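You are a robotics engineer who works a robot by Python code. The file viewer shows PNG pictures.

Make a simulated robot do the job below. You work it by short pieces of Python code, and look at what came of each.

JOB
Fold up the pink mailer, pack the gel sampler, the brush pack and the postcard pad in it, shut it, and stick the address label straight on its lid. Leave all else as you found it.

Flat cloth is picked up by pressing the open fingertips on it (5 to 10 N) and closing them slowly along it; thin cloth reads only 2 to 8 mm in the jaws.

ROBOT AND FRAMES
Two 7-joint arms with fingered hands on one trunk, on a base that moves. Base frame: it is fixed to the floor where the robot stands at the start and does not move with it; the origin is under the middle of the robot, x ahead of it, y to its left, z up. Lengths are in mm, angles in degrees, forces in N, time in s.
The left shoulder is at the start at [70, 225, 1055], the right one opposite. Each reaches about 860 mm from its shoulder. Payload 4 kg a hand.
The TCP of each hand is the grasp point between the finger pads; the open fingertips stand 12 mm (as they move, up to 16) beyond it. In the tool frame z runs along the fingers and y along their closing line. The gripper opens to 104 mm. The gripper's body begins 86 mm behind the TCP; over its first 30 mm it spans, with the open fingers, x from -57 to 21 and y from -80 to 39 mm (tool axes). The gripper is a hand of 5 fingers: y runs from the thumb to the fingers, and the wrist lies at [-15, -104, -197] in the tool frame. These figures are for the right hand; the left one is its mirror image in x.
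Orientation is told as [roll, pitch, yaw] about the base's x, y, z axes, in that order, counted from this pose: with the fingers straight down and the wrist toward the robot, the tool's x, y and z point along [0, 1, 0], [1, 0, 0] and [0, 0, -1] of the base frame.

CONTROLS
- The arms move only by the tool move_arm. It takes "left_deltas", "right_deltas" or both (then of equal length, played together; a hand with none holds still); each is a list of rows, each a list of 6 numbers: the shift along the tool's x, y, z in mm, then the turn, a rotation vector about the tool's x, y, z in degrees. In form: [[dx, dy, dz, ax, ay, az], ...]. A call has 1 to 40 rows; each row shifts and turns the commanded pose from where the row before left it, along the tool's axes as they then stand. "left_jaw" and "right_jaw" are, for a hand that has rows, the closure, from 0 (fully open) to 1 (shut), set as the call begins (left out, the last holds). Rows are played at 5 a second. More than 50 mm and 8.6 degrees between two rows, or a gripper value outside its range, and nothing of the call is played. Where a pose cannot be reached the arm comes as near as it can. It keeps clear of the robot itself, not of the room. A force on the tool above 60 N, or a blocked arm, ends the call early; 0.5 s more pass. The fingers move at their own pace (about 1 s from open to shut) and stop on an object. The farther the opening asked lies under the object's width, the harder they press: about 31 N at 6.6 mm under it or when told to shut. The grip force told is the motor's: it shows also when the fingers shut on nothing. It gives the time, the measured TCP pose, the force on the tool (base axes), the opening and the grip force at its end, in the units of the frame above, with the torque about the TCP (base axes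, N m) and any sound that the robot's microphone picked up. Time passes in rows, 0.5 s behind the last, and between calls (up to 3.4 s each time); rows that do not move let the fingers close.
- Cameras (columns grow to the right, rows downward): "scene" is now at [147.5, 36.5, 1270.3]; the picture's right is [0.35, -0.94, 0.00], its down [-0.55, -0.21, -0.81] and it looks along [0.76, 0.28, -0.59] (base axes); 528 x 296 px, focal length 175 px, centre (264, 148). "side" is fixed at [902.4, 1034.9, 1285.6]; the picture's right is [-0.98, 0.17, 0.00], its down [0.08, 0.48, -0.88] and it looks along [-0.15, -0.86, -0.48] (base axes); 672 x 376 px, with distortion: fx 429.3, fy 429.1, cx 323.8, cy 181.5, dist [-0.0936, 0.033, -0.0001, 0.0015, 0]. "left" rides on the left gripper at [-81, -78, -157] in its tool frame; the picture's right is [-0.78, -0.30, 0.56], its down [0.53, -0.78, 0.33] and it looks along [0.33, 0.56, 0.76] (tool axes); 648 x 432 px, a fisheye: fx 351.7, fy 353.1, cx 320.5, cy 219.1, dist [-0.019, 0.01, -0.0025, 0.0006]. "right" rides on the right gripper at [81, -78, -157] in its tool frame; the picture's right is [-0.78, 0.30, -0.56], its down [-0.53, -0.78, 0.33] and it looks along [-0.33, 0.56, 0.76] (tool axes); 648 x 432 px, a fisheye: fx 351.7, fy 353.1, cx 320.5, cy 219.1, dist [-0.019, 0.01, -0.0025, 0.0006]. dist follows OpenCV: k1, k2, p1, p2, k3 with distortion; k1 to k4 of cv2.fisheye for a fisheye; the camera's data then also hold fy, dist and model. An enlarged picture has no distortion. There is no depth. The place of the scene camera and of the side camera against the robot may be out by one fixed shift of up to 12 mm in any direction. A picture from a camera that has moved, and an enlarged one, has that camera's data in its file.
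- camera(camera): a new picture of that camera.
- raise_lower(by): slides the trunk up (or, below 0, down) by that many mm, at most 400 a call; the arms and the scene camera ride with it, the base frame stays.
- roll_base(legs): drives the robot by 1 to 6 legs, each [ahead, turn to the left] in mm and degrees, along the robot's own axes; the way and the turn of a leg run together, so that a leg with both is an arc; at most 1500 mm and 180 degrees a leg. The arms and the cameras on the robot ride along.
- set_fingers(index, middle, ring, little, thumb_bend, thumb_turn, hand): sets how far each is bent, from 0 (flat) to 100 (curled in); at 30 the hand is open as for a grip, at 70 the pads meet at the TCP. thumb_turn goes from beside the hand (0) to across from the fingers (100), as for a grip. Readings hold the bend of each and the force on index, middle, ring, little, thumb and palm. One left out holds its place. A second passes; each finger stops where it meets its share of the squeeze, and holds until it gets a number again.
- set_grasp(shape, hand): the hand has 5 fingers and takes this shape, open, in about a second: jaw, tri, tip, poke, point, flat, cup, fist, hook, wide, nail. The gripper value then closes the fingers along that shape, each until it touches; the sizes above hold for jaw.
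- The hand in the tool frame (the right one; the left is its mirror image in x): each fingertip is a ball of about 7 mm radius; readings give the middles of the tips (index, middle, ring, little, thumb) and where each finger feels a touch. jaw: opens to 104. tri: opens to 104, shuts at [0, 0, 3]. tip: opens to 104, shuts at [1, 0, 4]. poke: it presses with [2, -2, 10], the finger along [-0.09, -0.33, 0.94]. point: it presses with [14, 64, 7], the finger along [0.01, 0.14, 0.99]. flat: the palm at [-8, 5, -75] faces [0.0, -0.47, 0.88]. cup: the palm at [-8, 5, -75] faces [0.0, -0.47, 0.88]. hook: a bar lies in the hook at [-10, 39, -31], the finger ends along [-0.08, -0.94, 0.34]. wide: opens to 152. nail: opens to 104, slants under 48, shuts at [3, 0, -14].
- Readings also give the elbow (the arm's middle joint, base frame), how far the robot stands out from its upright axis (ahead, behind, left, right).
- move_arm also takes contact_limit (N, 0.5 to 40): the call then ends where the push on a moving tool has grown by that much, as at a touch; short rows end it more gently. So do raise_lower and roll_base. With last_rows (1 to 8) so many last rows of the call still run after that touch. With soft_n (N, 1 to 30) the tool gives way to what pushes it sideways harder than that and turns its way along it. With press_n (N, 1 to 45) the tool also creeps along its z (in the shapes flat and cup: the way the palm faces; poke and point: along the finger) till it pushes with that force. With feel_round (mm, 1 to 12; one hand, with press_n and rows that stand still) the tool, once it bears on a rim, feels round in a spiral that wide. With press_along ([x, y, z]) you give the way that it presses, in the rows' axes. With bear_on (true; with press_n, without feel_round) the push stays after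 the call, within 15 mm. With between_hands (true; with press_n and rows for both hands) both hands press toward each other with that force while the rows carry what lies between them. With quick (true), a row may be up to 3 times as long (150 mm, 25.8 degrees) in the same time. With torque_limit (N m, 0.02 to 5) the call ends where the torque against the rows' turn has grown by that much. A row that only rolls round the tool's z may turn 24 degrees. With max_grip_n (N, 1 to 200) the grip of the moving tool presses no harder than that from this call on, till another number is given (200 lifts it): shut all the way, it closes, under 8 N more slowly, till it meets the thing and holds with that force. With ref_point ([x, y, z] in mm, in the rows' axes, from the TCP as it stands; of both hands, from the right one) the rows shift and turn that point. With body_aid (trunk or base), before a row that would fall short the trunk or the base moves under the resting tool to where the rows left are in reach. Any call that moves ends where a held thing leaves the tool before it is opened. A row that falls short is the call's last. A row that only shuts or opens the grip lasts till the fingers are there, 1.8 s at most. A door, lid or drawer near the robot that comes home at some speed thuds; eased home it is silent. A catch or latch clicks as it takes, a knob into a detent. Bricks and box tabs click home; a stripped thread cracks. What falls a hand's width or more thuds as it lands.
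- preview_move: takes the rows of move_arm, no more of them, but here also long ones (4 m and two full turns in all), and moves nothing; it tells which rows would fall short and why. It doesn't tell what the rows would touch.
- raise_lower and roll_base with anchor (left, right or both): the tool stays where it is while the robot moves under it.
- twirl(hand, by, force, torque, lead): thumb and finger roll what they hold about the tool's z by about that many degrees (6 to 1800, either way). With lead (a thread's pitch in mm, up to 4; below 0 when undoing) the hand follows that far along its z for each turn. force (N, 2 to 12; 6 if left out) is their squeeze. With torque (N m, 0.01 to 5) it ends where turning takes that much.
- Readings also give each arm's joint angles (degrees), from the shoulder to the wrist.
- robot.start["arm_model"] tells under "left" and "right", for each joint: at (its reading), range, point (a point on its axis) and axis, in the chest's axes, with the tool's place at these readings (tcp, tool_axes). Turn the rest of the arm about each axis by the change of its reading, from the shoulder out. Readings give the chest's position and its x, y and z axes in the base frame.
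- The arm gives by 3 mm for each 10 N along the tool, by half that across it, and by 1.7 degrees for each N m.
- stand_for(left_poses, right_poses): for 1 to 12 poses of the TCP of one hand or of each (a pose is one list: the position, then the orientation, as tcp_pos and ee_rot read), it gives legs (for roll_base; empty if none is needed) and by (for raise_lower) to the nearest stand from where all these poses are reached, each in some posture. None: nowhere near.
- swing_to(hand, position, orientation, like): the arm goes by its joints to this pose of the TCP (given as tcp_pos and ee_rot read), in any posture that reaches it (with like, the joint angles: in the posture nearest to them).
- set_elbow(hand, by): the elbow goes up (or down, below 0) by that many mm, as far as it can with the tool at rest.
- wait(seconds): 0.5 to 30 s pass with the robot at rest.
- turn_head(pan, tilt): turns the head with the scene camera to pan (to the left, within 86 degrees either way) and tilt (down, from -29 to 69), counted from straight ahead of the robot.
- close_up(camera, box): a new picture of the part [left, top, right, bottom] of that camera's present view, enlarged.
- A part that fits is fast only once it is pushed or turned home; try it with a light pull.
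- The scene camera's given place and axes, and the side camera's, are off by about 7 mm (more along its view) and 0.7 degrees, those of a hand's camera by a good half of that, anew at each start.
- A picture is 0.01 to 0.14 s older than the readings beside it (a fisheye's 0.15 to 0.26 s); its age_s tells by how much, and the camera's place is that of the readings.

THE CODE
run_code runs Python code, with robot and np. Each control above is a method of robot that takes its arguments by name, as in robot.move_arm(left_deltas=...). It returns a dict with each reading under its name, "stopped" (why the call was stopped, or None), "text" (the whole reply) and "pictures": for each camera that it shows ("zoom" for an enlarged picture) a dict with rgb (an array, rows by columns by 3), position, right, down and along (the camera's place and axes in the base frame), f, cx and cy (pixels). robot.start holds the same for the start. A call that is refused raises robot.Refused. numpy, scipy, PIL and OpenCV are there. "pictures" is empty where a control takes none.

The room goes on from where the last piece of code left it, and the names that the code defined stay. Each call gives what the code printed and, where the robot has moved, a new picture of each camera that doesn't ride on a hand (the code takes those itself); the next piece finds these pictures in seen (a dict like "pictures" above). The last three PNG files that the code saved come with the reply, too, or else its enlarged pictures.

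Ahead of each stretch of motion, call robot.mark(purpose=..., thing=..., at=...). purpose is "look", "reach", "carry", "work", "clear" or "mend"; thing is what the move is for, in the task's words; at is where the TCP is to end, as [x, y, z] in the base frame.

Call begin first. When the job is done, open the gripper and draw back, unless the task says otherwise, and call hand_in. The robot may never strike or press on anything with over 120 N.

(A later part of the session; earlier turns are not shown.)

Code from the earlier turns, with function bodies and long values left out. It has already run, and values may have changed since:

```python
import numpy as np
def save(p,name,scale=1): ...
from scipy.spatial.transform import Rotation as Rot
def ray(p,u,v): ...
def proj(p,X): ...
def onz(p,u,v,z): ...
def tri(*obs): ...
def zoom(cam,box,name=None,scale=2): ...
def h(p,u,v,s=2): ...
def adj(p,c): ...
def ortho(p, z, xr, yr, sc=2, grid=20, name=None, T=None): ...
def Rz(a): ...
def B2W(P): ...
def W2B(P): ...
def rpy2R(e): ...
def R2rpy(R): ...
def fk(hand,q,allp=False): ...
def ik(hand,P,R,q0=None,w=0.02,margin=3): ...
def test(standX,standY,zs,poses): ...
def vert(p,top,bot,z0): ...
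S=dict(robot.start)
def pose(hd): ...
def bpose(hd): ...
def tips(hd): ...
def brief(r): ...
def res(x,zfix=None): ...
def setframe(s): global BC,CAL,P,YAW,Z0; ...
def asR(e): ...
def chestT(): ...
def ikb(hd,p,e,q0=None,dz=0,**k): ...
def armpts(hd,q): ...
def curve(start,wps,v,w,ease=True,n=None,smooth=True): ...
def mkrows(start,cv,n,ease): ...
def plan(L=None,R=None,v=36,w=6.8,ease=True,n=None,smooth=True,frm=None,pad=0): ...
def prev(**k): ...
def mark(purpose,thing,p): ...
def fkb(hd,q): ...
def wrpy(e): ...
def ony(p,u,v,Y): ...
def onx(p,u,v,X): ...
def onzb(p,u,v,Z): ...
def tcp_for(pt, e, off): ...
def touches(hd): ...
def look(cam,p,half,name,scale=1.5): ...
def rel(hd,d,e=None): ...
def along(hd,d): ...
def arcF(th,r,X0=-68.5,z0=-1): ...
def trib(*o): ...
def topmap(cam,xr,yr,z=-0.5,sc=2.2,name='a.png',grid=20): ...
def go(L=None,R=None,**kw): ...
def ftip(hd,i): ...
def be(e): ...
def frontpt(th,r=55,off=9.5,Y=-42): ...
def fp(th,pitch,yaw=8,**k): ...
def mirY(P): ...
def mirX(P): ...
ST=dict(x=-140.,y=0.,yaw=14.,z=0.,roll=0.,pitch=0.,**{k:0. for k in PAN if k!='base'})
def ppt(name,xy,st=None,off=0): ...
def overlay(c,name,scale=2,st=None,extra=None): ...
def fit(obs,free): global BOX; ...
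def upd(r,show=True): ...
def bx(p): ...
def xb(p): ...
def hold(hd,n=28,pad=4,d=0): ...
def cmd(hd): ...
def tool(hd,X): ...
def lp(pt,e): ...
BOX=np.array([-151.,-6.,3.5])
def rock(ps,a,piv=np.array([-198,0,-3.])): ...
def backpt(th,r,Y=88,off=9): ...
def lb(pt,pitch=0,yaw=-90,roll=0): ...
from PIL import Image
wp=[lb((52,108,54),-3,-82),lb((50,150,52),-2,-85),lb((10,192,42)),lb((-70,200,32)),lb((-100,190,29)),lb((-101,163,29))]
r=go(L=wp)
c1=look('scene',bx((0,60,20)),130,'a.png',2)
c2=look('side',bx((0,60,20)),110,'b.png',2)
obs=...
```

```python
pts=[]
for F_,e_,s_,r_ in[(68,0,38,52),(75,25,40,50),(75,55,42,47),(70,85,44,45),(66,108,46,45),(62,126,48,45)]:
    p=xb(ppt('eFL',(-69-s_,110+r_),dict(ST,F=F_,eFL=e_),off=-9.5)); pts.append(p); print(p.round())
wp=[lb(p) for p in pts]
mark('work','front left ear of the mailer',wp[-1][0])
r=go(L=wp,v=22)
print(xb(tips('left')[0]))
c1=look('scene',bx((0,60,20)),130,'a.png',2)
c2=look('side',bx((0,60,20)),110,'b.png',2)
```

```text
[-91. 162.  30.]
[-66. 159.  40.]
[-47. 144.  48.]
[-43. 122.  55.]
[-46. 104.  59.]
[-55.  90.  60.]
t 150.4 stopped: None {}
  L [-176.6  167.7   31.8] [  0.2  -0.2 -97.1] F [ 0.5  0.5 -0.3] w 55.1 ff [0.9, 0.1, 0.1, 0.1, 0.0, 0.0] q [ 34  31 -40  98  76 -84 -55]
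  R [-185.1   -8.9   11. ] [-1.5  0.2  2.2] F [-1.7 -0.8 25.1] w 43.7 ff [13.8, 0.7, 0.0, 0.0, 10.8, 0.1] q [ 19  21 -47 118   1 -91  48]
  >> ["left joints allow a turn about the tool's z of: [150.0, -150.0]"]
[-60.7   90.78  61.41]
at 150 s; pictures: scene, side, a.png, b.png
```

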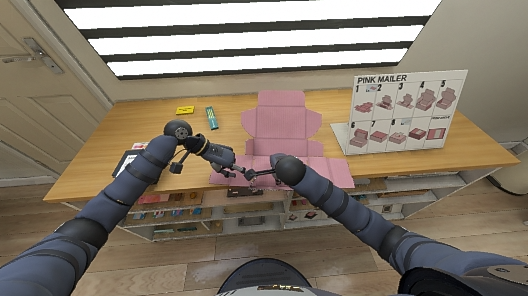

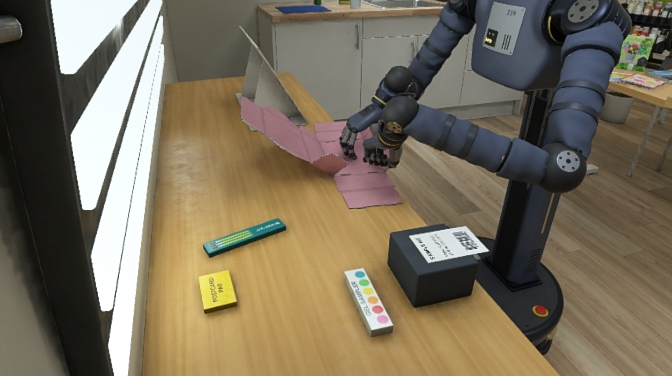

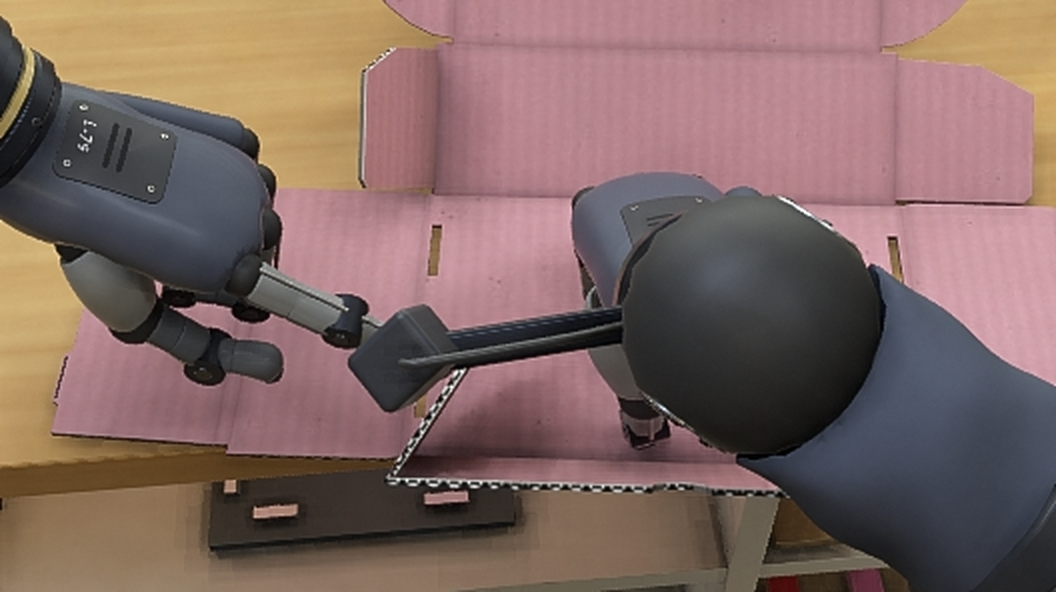

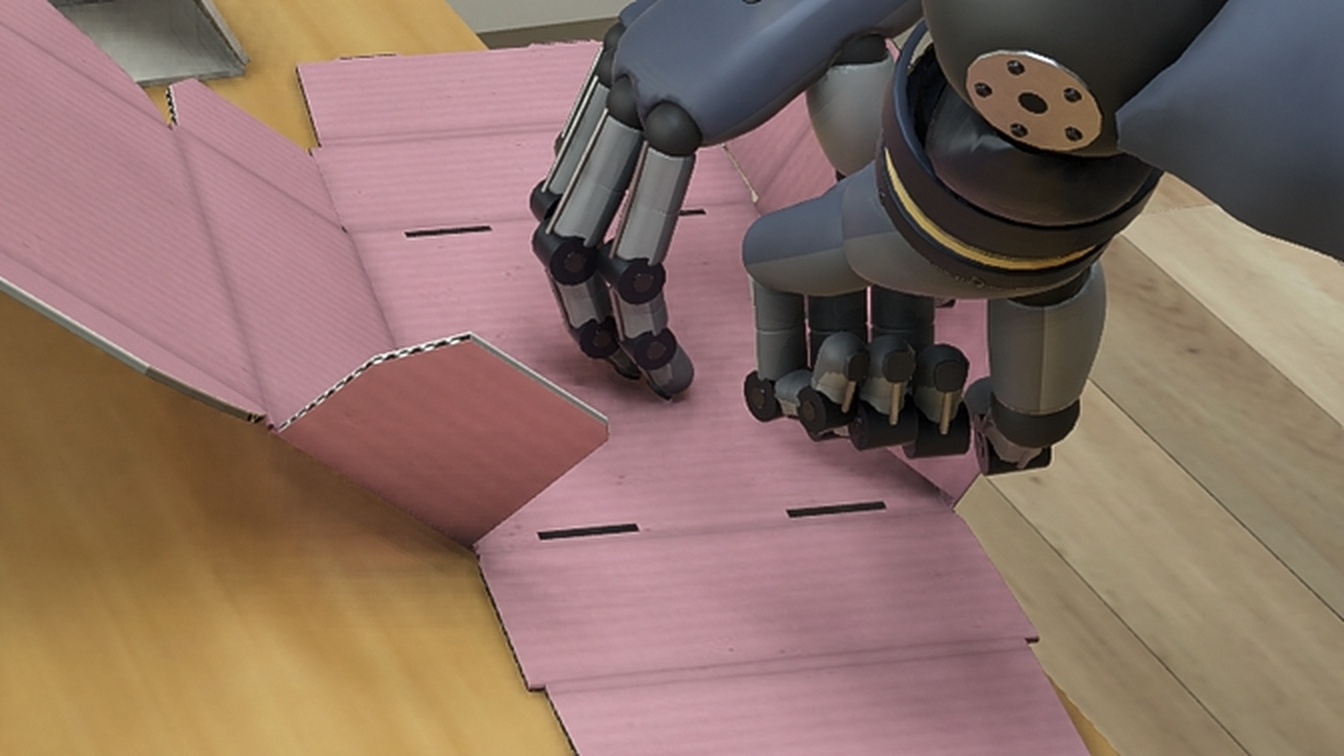

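```python
for pit in(-5,0,5):
    p,Rr=lb((42,283,10),pit); print(pit, (p+Rr@np.array([20,30,-20])).round(), (p+Rr@np.array([0,-50,-94])).round(), (p+Rr@np.array([-81,-78,-157])).round())
wp=[lb((-42,120,58)),lb((-34,160,54)),lb((5,235,38),2),lb((42,280,18),4),lb((42,282,8),5)]
prev(L=wp)
```

```text
-5 [-41. 313.  -3.] [-51. 401.  64.] [-127.  444.  124.]
0 [-41. 314.   3.] [-51. 395.  77.] [-128.  433.  140.]
5 [-41. 314.   9.] [-52. 389.  90.] [-130.  421.  155.]
7 rows: every row is in reach
left fingertips at the last pose, as now bent (base frame): [[683.0, 255.0, 774.0], [708.0, 360.0, 810.0], [723.0, 362.0, 815.0], [735.0, 361.0, 818.0], [682.0, 325.0, 777.0]]
at 150 s; pictures: scene, side
```

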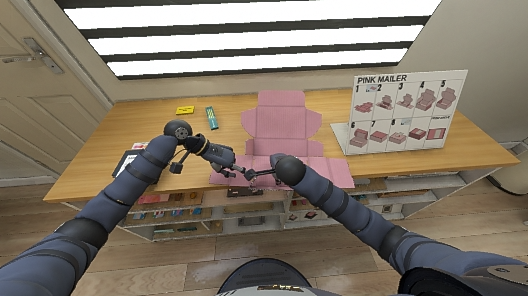

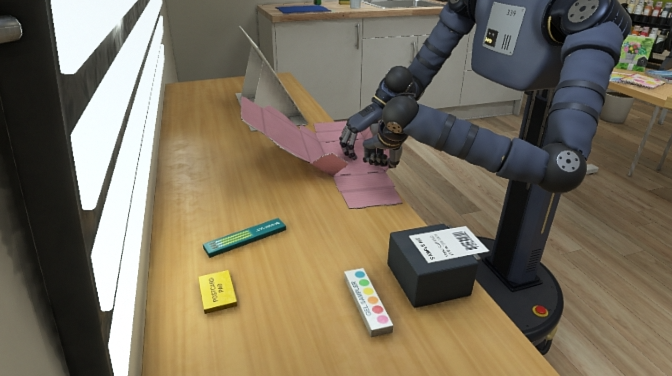

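```python
mark('reach','left side wall of the mailer',wp[-1][0])
r=go(L=wp)
print(xb(tips('left')[0]), W2B(S['left_elbow']))
c0=cmd('right'); print(c0[0])
tg=rock(c0,-15)
mark('work','base of the mailer',tg[0])
r=go(R=[rock(c0,-7.5),tg],frm={'right':c0},n=5,pad=1,press_n=14,bear_on=True,press_along=along('right',[0,0,-1]))
c1=look('scene',bx((0,130,20)),130,'a.png',2)
c2=look('side',bx((0,170,20)),110,'b.png',2)
```

```text
t 152.3 stopped: None {}
  L [-57.6 346.9 -10.6] [ -0.3   5.1 -96.7] F [-0.5 -0.8  0.7] w 51.5 ff [0.0, 0.0, 0.1, 0.0, 0.0, 0.0] q [ 49  32 -38  54  79 -89 -90]
  R [-185.1   -8.9   11. ] [-1.5  0.1  2.2] F [ 1.3 -1.5 25.5] w 43.7 ff [13.0, 0.7, 0.1, 0.1, 11.7, 0.1] q [ 19  21 -47 118   1 -91  48]
  >> ["left joints allow a turn about the tool's z of: [40.0, -260.0]"]
[ 41.99 284.79   4.  ] [-337.78  456.35  214.12]
[-185.09   -8.92   -1.73]
t 153.8 stopped: None {}
  L [-57.6 346.4 -10.7] [ -0.3   5.1 -96.7] F [1.6 0.3 0.8] w 51.5 ff [0.0, 0.0, 0.0, 0.0, 0.0, 0.0] q [ 49  32 -38  54  79 -89 -90]
  R [-189.4   -9.4   15. ] [ -2.4 -13.7   2.2] F [-4.7 -1.5 16.5] w 43.4 ff [2.8, 0.1, 0.0, 0.0, 13.6, 0.0] q [ 13  24 -52 123 -17 -82  54]
  >> ["right joints allow a turn about the tool's z of: [70.0, -290.0]"]
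at 154 s; pictures: scene, side, a.png, b.png
```

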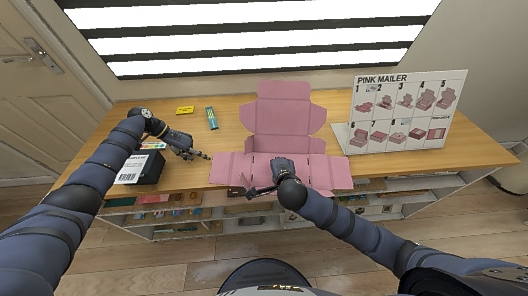

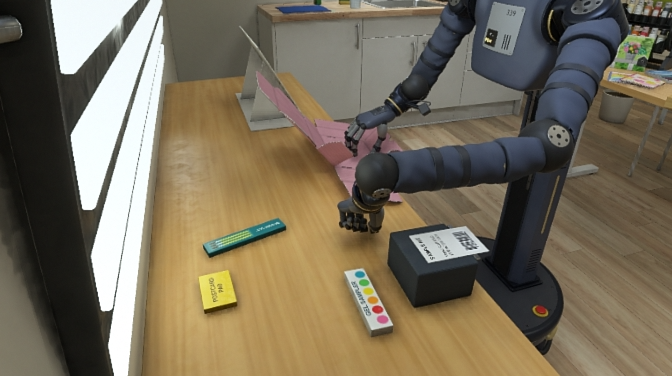

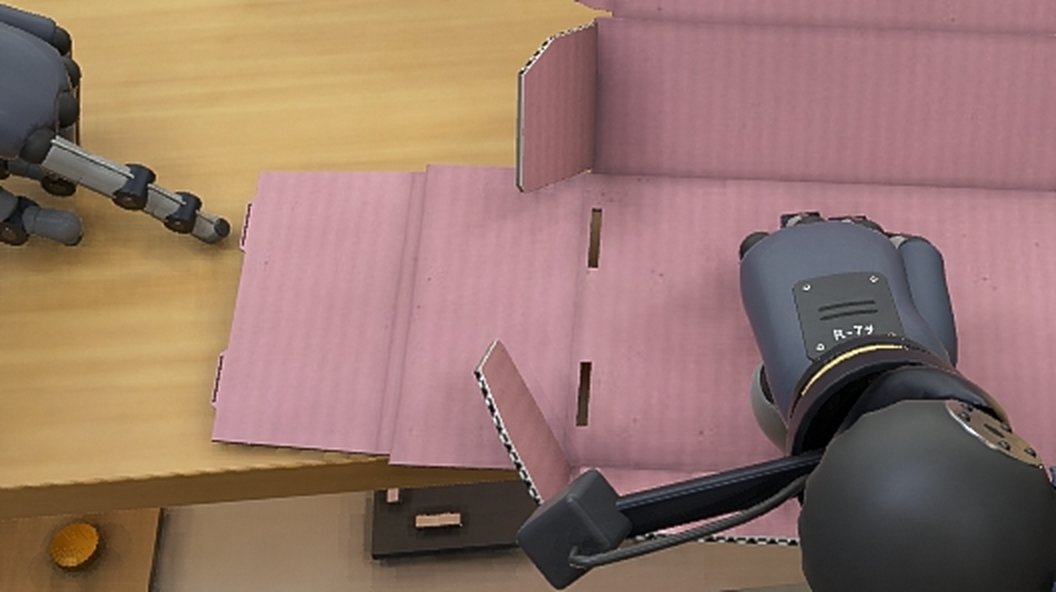

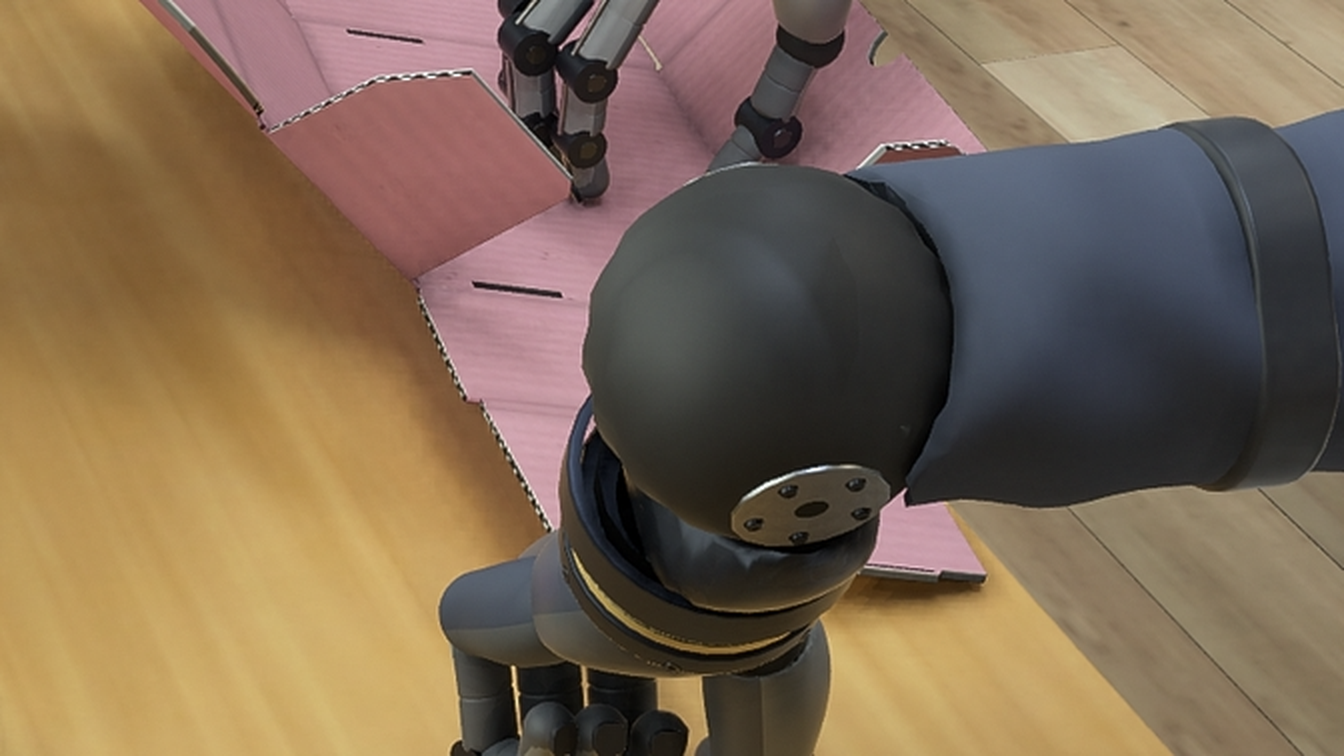

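```python
wp=[lb((38,245,9),4),lb((22,205,17),1),lb((5,178,28),0)]
mark('work','left side wall of the mailer',wp[-1][0])
r=go(L=wp,v=25)
print(xb(tips('left')[0]))
c0=cmd('right'); tg=rock(c0,16)
mark('work','base of the mailer',tg[0])
r=go(R=[rock(c0,8),tg],frm={'right':c0},n=4,pad=3,press_n=26,bear_on=True,press_along=along('right',[0,0,-1]))
c1=look('scene',bx((0,130,20)),130,'a.png',2)
c2=look('side',bx((0,130,40)),110,'b.png',2)
```

```text
t 155.9 stopped: None {}
  L [-105.8  246.4    0.5] [ -0.1  -0.  -97. ] F [ 0.6  0.1 -0.9] w 51.4 ff [0.0, 0.1, 0.0, 0.0, 0.0, 0.7] q [ 40  32 -38  76  81 -85 -74]
  R [-189.5   -9.4   15.1] [ -2.4 -14.    2.3] F [-3.4 -0.1 13.2] w 43.4 ff [3.6, 0.0, 0.0, 0.0, 10.2, 0.0] q [ 13  24 -52 123 -17 -82  54]
  >> ["left joints allow a turn about the tool's z of: [110.0, -180.0]"]
[  4.43 181.45  25.54]
t 157.8 stopped: None {}
  L [-106.   246.     2.4] [  0.   -0.2 -97. ] F [ 0.7  1.  -1. ] w 48.7 ff [0.0, 0.7, 0.1, 0.0, 0.1, 0.0] q [ 40  32 -38  76  81 -85 -74]
  R [-182.2   -9.5   10. ] [-1.5  0.4  2.1] F [ 0.6 -1.2 27.8] w 43.9 ff [18.0, 0.9, 0.0, 0.0, 8.6, 0.0] q [ 19  20 -46 118   1 -91  47]
  >> ["right joints allow a turn about the tool's z of: [50.0, -240.0]"]
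at 158 s; pictures: scene, side, a.png, b.png
```

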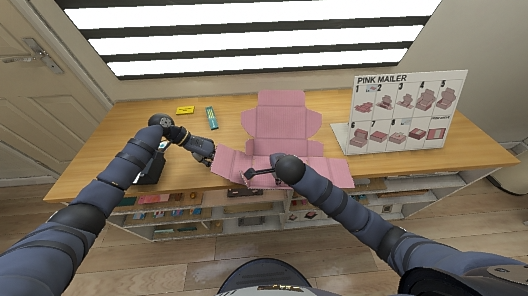

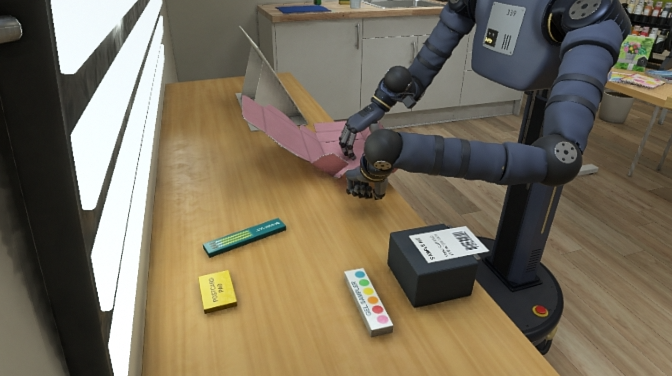

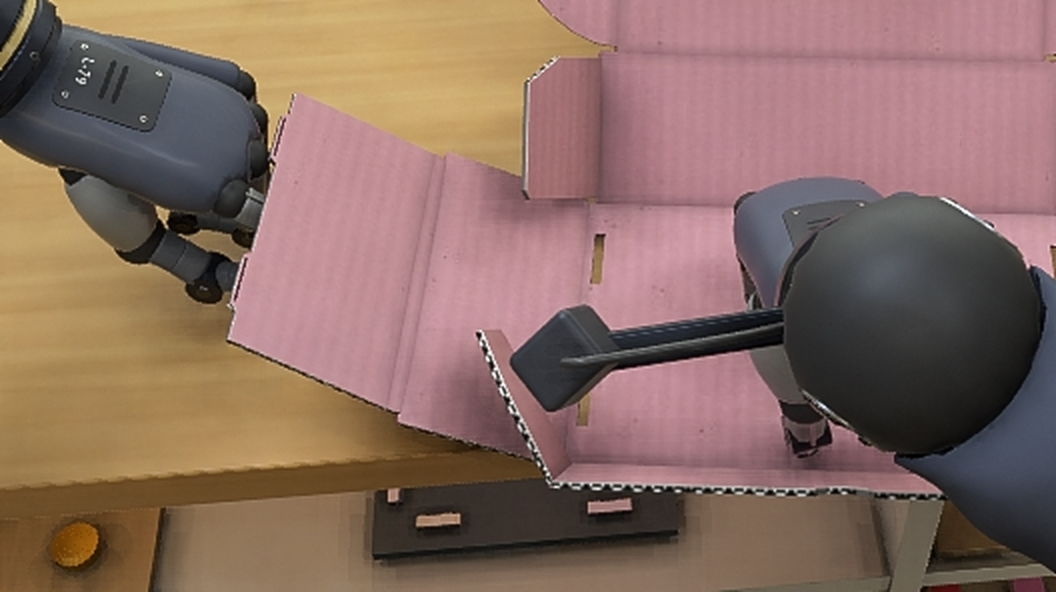

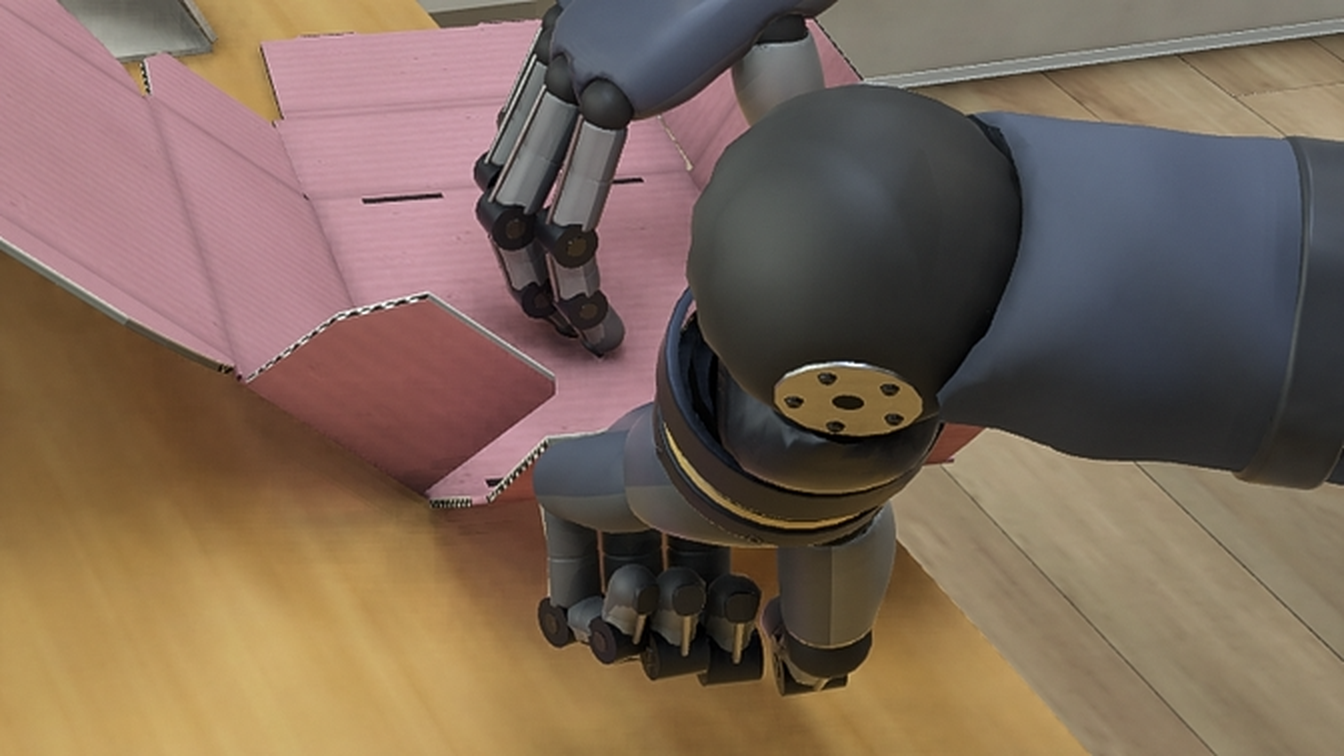

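```python
wp=[lb((0,160,38)),lb((0,140,52)),lb((0,118,59)),lb((0,100,59)),lb((0,87,56))]
mark('work','left side wall of the mailer',wp[-1][0])
r=go(L=wp,v=20)
print(xb(tips('left')[0]))
c1=look('scene',bx((0,90,40)),130,'a.png',2)
c2=look('side',bx((0,90,60)),110,'b.png',2)
```

```text
t 159.3 stopped: None {}
  L [-124.1  158.6   29.5] [  0.   -0.1 -97. ] F [-0.   5.9  0. ] w 53.4 ff [6.2, 0.0, 0.0, 0.1, 0.0, 0.0] q [ 41  26 -41  84  76 -84 -60]
  R [-182.2   -9.3   10. ] [-1.5  0.5  2.1] F [-0.5 -3.2 26.6] w 43.9 ff [18.1, 0.9, 0.0, 0.1, 8.1, 0.1] q [ 19  20 -46 118   1 -91  47]
  >> ["left joints allow a turn about the tool's z of: [130.0, -150.0]"]
[-2.25 90.5  56.99]
at 160 s; pictures: scene, side, a.png, b.png
```

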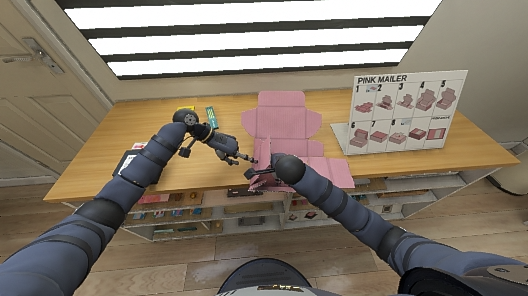

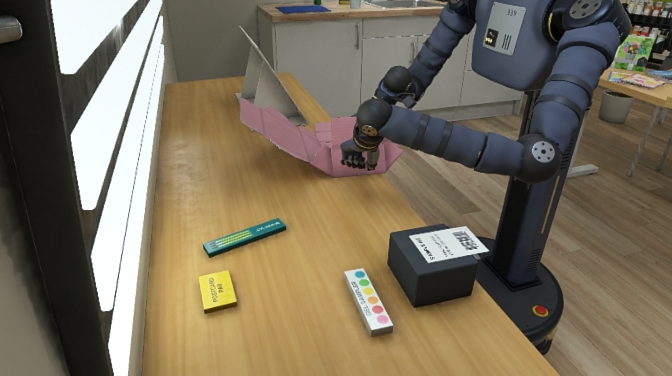

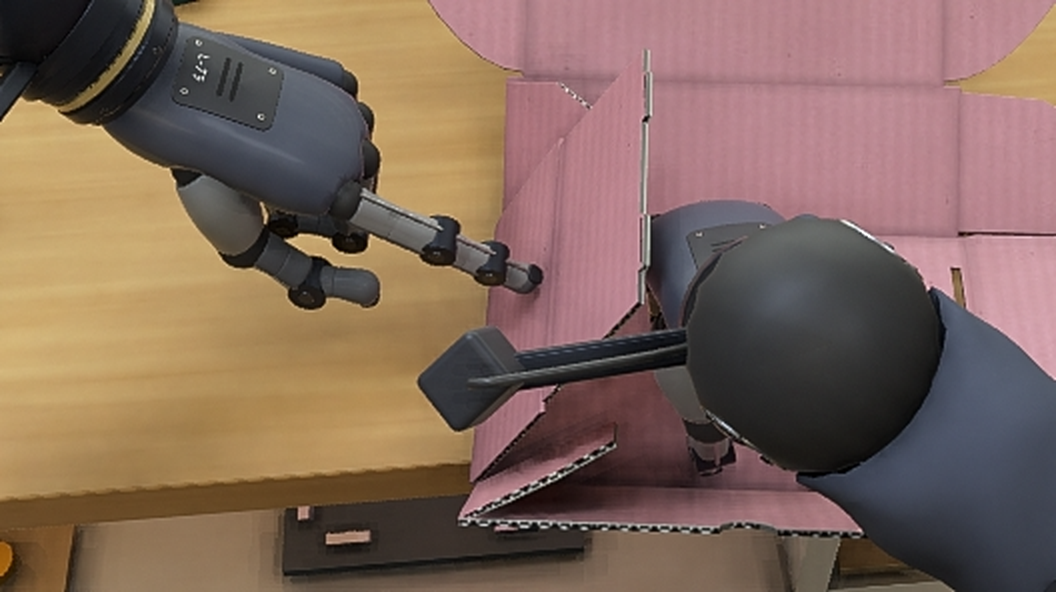

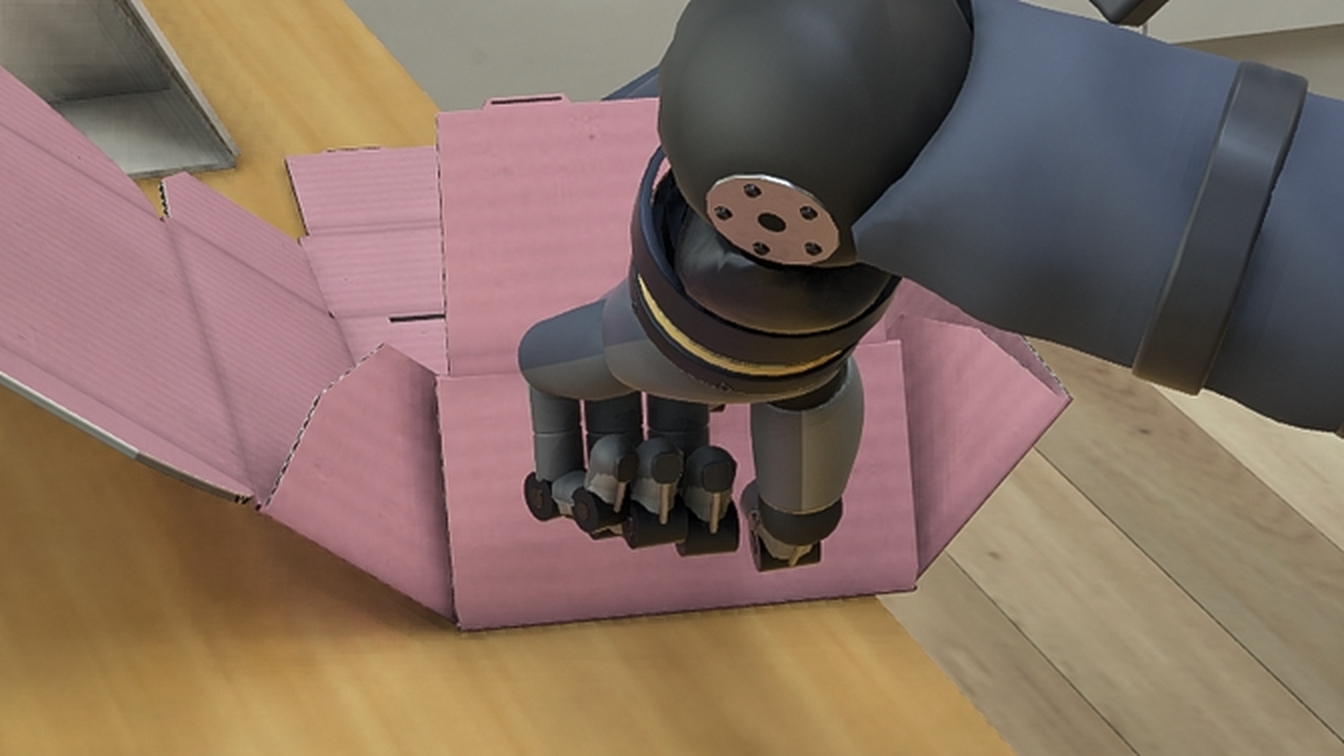

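```python
def Rw(delta=20,rho=0,psi=0):
    # left hand, V facing -Y (box axes); delta: from above; rho: thumb up; psi: thumb swung out
    R0=asR([-90+delta,0,0])
    return Rz(BOX[2])@Rz(-psi)@Rot.from_euler('y',rho,degrees=True).as_matrix()@R0
for a in[(20,0,0),(10,45,25),(25,-15,10)]:
    Rr=Rz(-BOX[2])@Rw(*a); print(a,(Rr@[0,-166,0]).round(),(Rr@[15,-187,-184]).round())
pre=(bx((35,255,115)),Rw(22,12,8))
wp=[lb((0,135,54)),lb((5,200,58),0,-88),(bx((20,300,85)),be([-30,8,-55])),pre]
print([ (w[0].round(),R2rpy(asR(w[1])).round()) for w in wp])
prev(L=wp)
print(ikb('left',*pre))
print(ikb('left',bx((0,88,62)),Rw(20,0,0)))
```

```text
(20, 0, 0) [-166.    0.    0.] [-187.  178.   49.]
(10, 45, 25) [-106.   50.  117.] [-31. 217. 144.]
(25, -15, 10) [-158.   28.  -43.] [-164.  205.   14.]
[(array([-117.,  204.,   27.]), array([  0.,   0., -97.])), (array([-107.,  269.,   31.]), array([  0.,   0., -95.])), (array([-100.,  268.,   85.]), array([-30.,   8., -62.])), (array([-90., 222., 115.]), array([-68.,  12., -15.]))]
20 rows: every row is in reach
left fingertips at the last pose, as now bent (base frame): [[787.0, 237.0, 877.0], [686.0, 284.0, 891.0], [682.0, 295.0, 880.0], [682.0, 302.0, 870.0], [720.0, 242.0, 896.0]]
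(array([ 25.04,  33.99, -16.38,  84.38,  95.28, -67.53,  21.25]), np.float64(0.007277550517158736), np.float64(0.003916261264649373))
(array([  3.08,   1.59,  -6.56,  99.85,  63.75, -58.06,  14.38]), np.float64(0.007712773117491379), np.float64(0.005104957415129824))
at 160 s; pictures: scene, side
```

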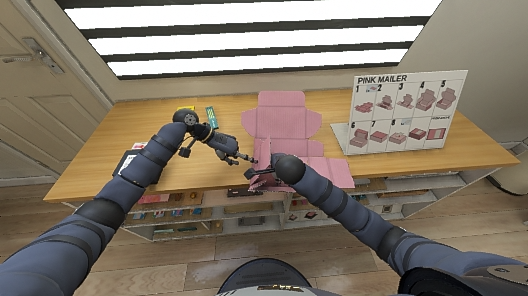

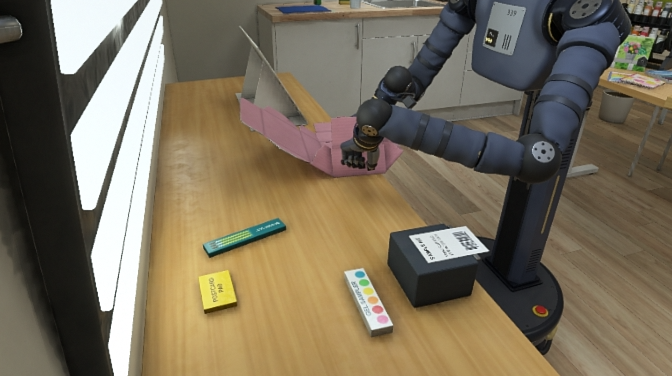

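```python
pre=(bx((40,255,112)),Rw(22,15,10))
wp=[lb((0,135,54)),lb((5,195,56),0,-88),(bx((22,296,75)),be([-22,6,-65])),(bx((32,280,100)),be([-48,12,-38])),pre]
mark('reach','front and back walls of the mailer',pre[0])
r=go(L=wp,w=8)
r=robot.set_grasp(shape='wide',hand='left'); upd(r)
print(S['left_fingertips'],S['left_bend'])
c1=look('scene',bx((0,170,60)),140,'a.png',2)
c2=look('side',bx((0,170,60)),130,'b.png',2)
r=robot.camera(camera='left'); Image.fromarray(r['pictures']['left']['rgb']).resize((972,648)).save('c.png')
```

```text
t 164.5 stopped: None {}
  L [-84.5 219.6 110. ] [-67.6  14.8 -16.7] F [-0.3 -0.4  0. ] w 51.1 ff [0.0, 0.1, 0.0, 0.1, 0.1, 0.1] q [ 28  32 -17  81  94 -71  22]
  R [-182.3   -9.5   10. ] [-1.5  0.5  2.1] F [ 0.6 -1.  27.4] w 43.9 ff [18.2, 1.0, 0.0, 0.0, 8.0, 0.0] q [ 19  20 -46 118   1 -91  47]
  >> ["left joints allow a turn about the tool's z of: [80.0, -120.0]"]
t 165.4 stopped: None {}
  L [-84.5 219.6 110. ] [-67.6  14.8 -16.7] F [ 0.1 -0.1  0.2] w 127.1 ff [0.0, 0.0, 0.1, 0.0, 0.1, 0.0] q [ 28  32 -17  81  94 -71  22]
  R [-182.3   -9.5   10. ] [-1.5  0.5  2.1] F [-0.4 -1.5 26.9] w 43.9 ff [18.0, 1.1, 0.0, 0.0, 7.9, 0.1] q [ 19  20 -46 118   1 -91  47]
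[[-6.0, 82.4, -14.9], [11.0, 78.7, -11.5], [31.1, 73.6, -11.2], [45.5, 67.9, -27.5], [-2.2, -81.5, -13.1]] [13.0, 19.0, 20.0, 15.0, 0.0, 83.0]
at 166 s; pictures: scene, side, a.png, b.png, c.png
```

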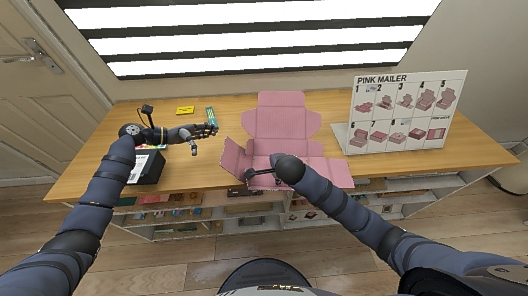

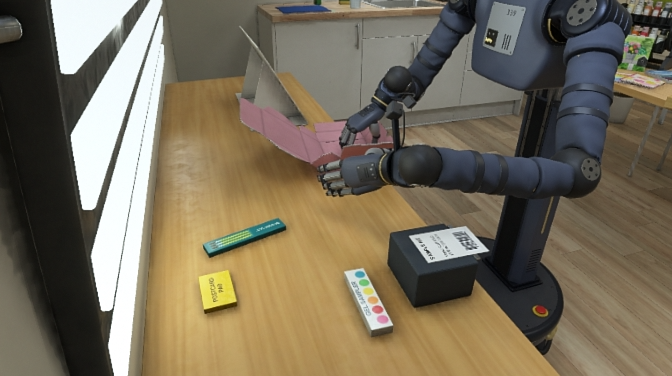

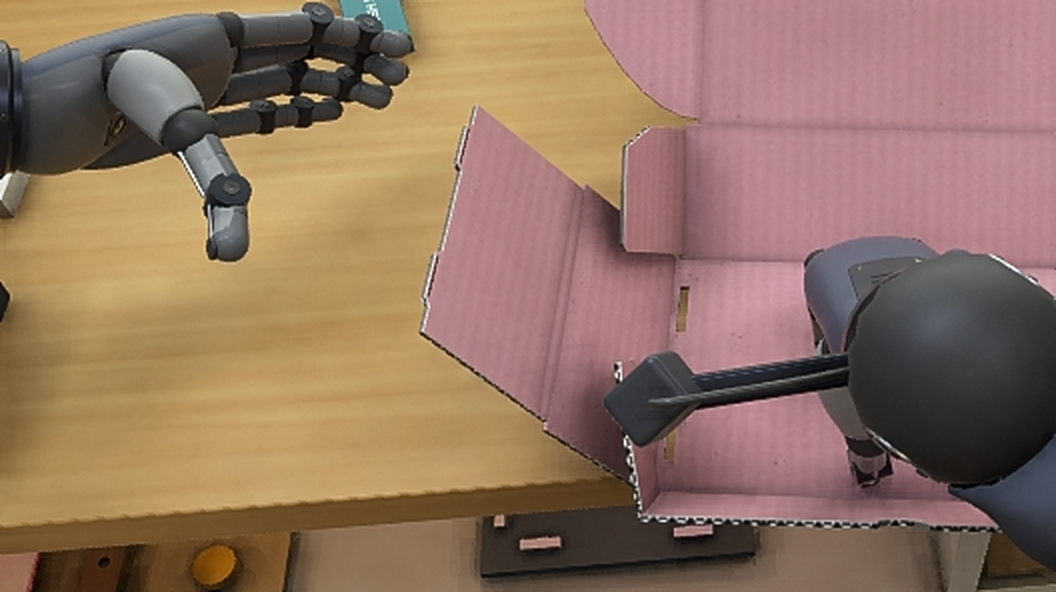

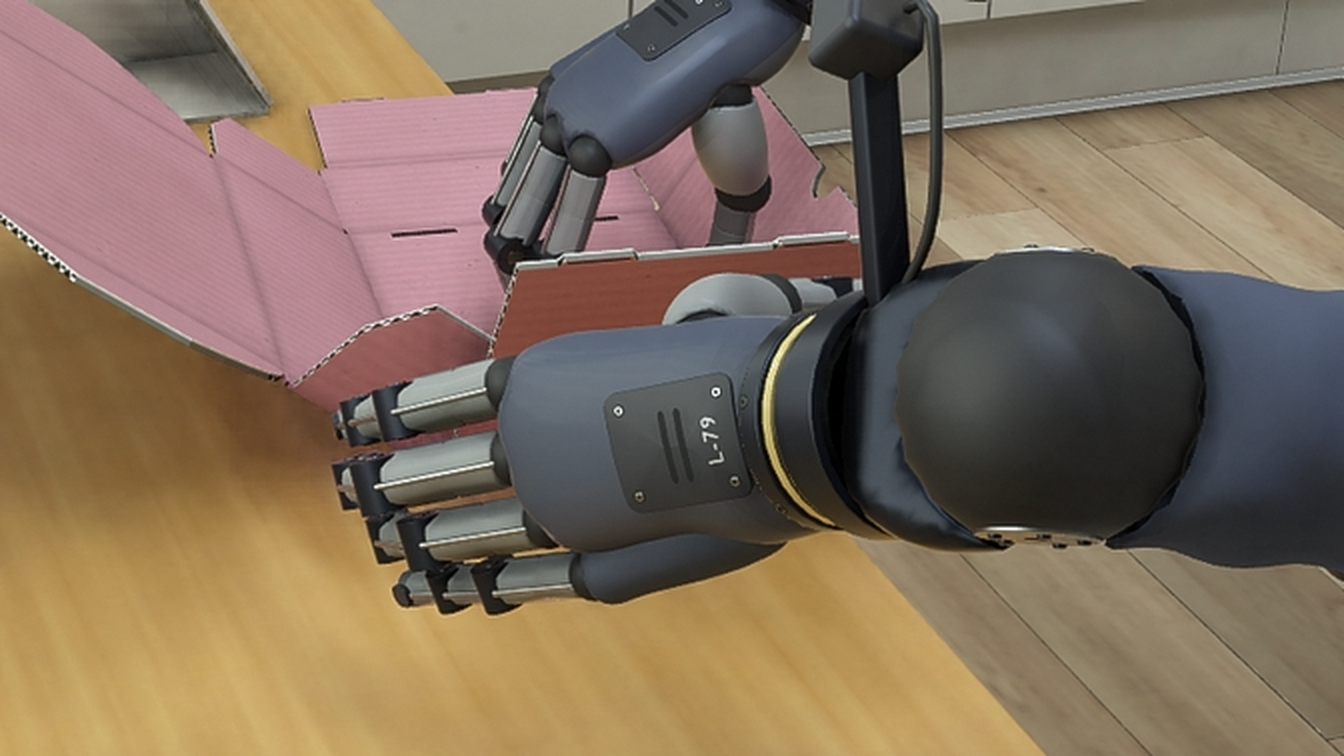

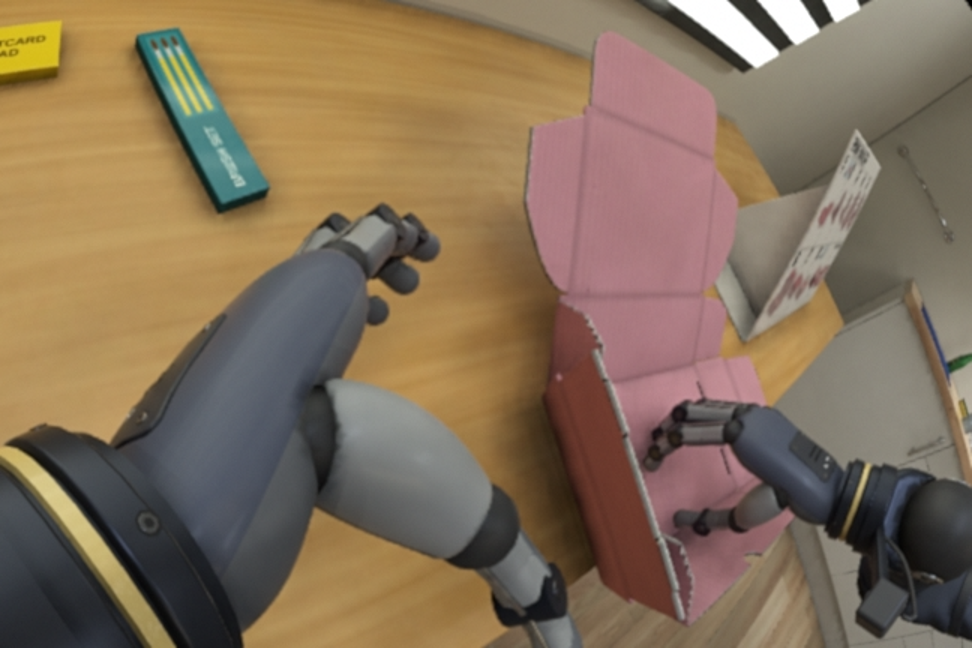

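```python
ST.update(oL=57,eFL=70,F=50)
obs=[('iL',(62.5,262.5),h(c1,478,107)),('iL',(-62.5,262.5),h(c1,421,331)),('oL',(70,186),h(c1,586,186)),('oL',(-70,186),h(c1,545,432)),('eBL',(123,174),h(c1,624,148)),('eBL',(75,174),h(c1,623,245)),
('eFL',(-140.5,110),h(c1,638,518)),('eFL',(-123,174),h(c1,616,366)),('iL',(62.5,262.5),h(c2,516,264)),('eBL',(123,174),h(c2,437,307)),('eBL',(137.5,148),h(c2,362,328)),('F',(-142,11),h(c2,838,190)),('iR',(62.5,-262.5),h(c2,310,106)),('oR',(70,-186),h(c2,321,171))]
fit(obs,['x','y','yaw','B','eBL','F','oL','iL','eFL'])
overlay(c1,'a.png')
print(xb(ppt('iL',(0,266))), xb(tips('right')))
eL=be([0,4,-90])
wp=[(bx((40,215,175)),be([-45,12,-35])),(bx((36,135,170)),be([-12,6,-76])),(bx((32,90,110)),eL),(bx((30,86,25)),eL)]
prev(L=wp,w=8)
for w in wp: q=ikb('left',*w); print(q[0].round(),q[1:])
```

```text
{'x': -156.1, 'y': -25.7, 'yaw': -7.1, 'B': 36.6, 'eBL': 68.8, 'F': 56.1, 'oL': 54.9, 'iL': 1.1, 'eFL': 77.3} res [1.3 0.7 1.2 0.4 1.5 1.8 0.8 0.3 1.2 0.7 1.6 1.8 0.7 1. ]
[ -0.   197.98 126.58] [[ -3.98  21.5    6.97]
 [  1.83   6.34   7.36]
 [  5.83  -9.48   9.17]
 [ 10.91 -23.19  22.73]
 [-57.85   6.99   7.5 ]]
19 rows: every row is in reach
left fingertips at the last pose, as now bent (base frame): [[673.0, -23.0, 798.0], [690.0, -22.0, 796.0], [707.0, -23.0, 799.0], [725.0, -18.0, 821.0], [676.0, 144.0, 808.0]]
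[ 51.  27. -30.  75.  88. -92.   8.] (np.float64(0.0035801356989983955), np.float64(0.001724630430170013))
[ 61.  17. -44.  79.  80. -96. -29.] (np.float64(0.005701351995395599), np.float64(0.0025975266139887216))
[ 55.  15. -50.  82.  75. -87. -45.] (np.float64(0.005671117541133431), np.float64(0.002647358281698485))
[ 49.  14. -53.  76.  71. -79. -52.] (np.float64(0.0068992487476815635), np.float64(0.002898360067686945))
at 166 s; pictures: scene, side, a.png
```

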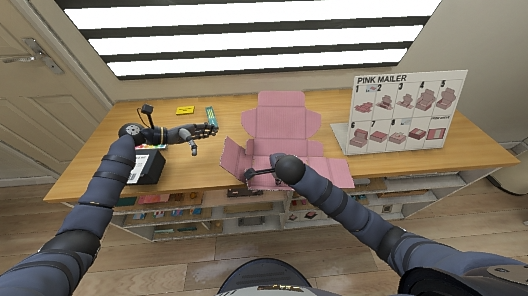

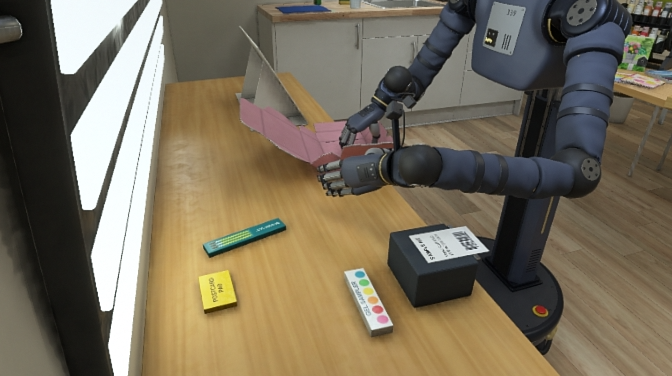

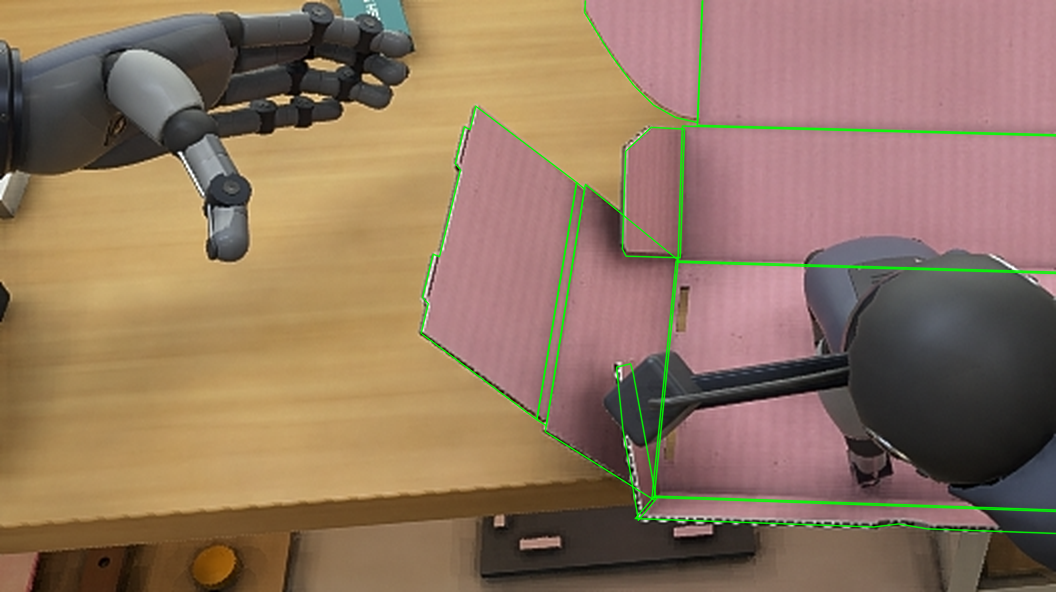

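```python
wp=[(bx((40,228,178)),be([-48,12,-32])),(bx((36,150,180)),be([-16,6,-72])),(bx((32,92,115)),eL),(bx((28,86,26)),be([0,2,-90]))]
mark('reach','base of the mailer',wp[-1][0])
r=go(L=wp,w=8,left_jaw=0.84)
print(xb(tips('left')).round(1)); print(S['left_fingertips'])
c1=look('scene',bx((0,90,40)),130,'a.png',2)
c2=look('side',bx((0,100,60)),120,'b.png',2)
```

```text
t 169.9 stopped: None {}
  L [-118.1   55.8   27.3] [ -0.1   1.7 -97.3] F [-0.7  0.9 -0.4] w 24.8 ff [0.0, 0.0, 0.0, 0.0, 0.1, 0.0] q [ 47  14 -51  77  71 -79 -53]
  R [-182.3   -9.5   10. ] [-1.5  0.5  2.1] F [-0.  -0.9 26.8] w 43.9 ff [18.0, 1.0, 0.0, 0.0, 8.0, 0.0] q [ 19  20 -46 118   1 -91  47]
  >> ["left joints allow a turn about the tool's z of: [100.0, -120.0]"]
[[ 21.4  66.9  22.4]
 [ 38.7  66.4  22.5]
 [ 55.8  65.   27. ]
 [ 71.1  63.3  38.4]
 [ 28.5 105.7  25.2]]
[[-6.1, 18.8, 4.4], [11.2, 19.2, 4.2], [28.3, 20.5, -0.3], [43.5, 21.8, -11.8], [0.8, -20.1, 2.7]]
at 170 s; pictures: scene, side, a.png, b.png
```

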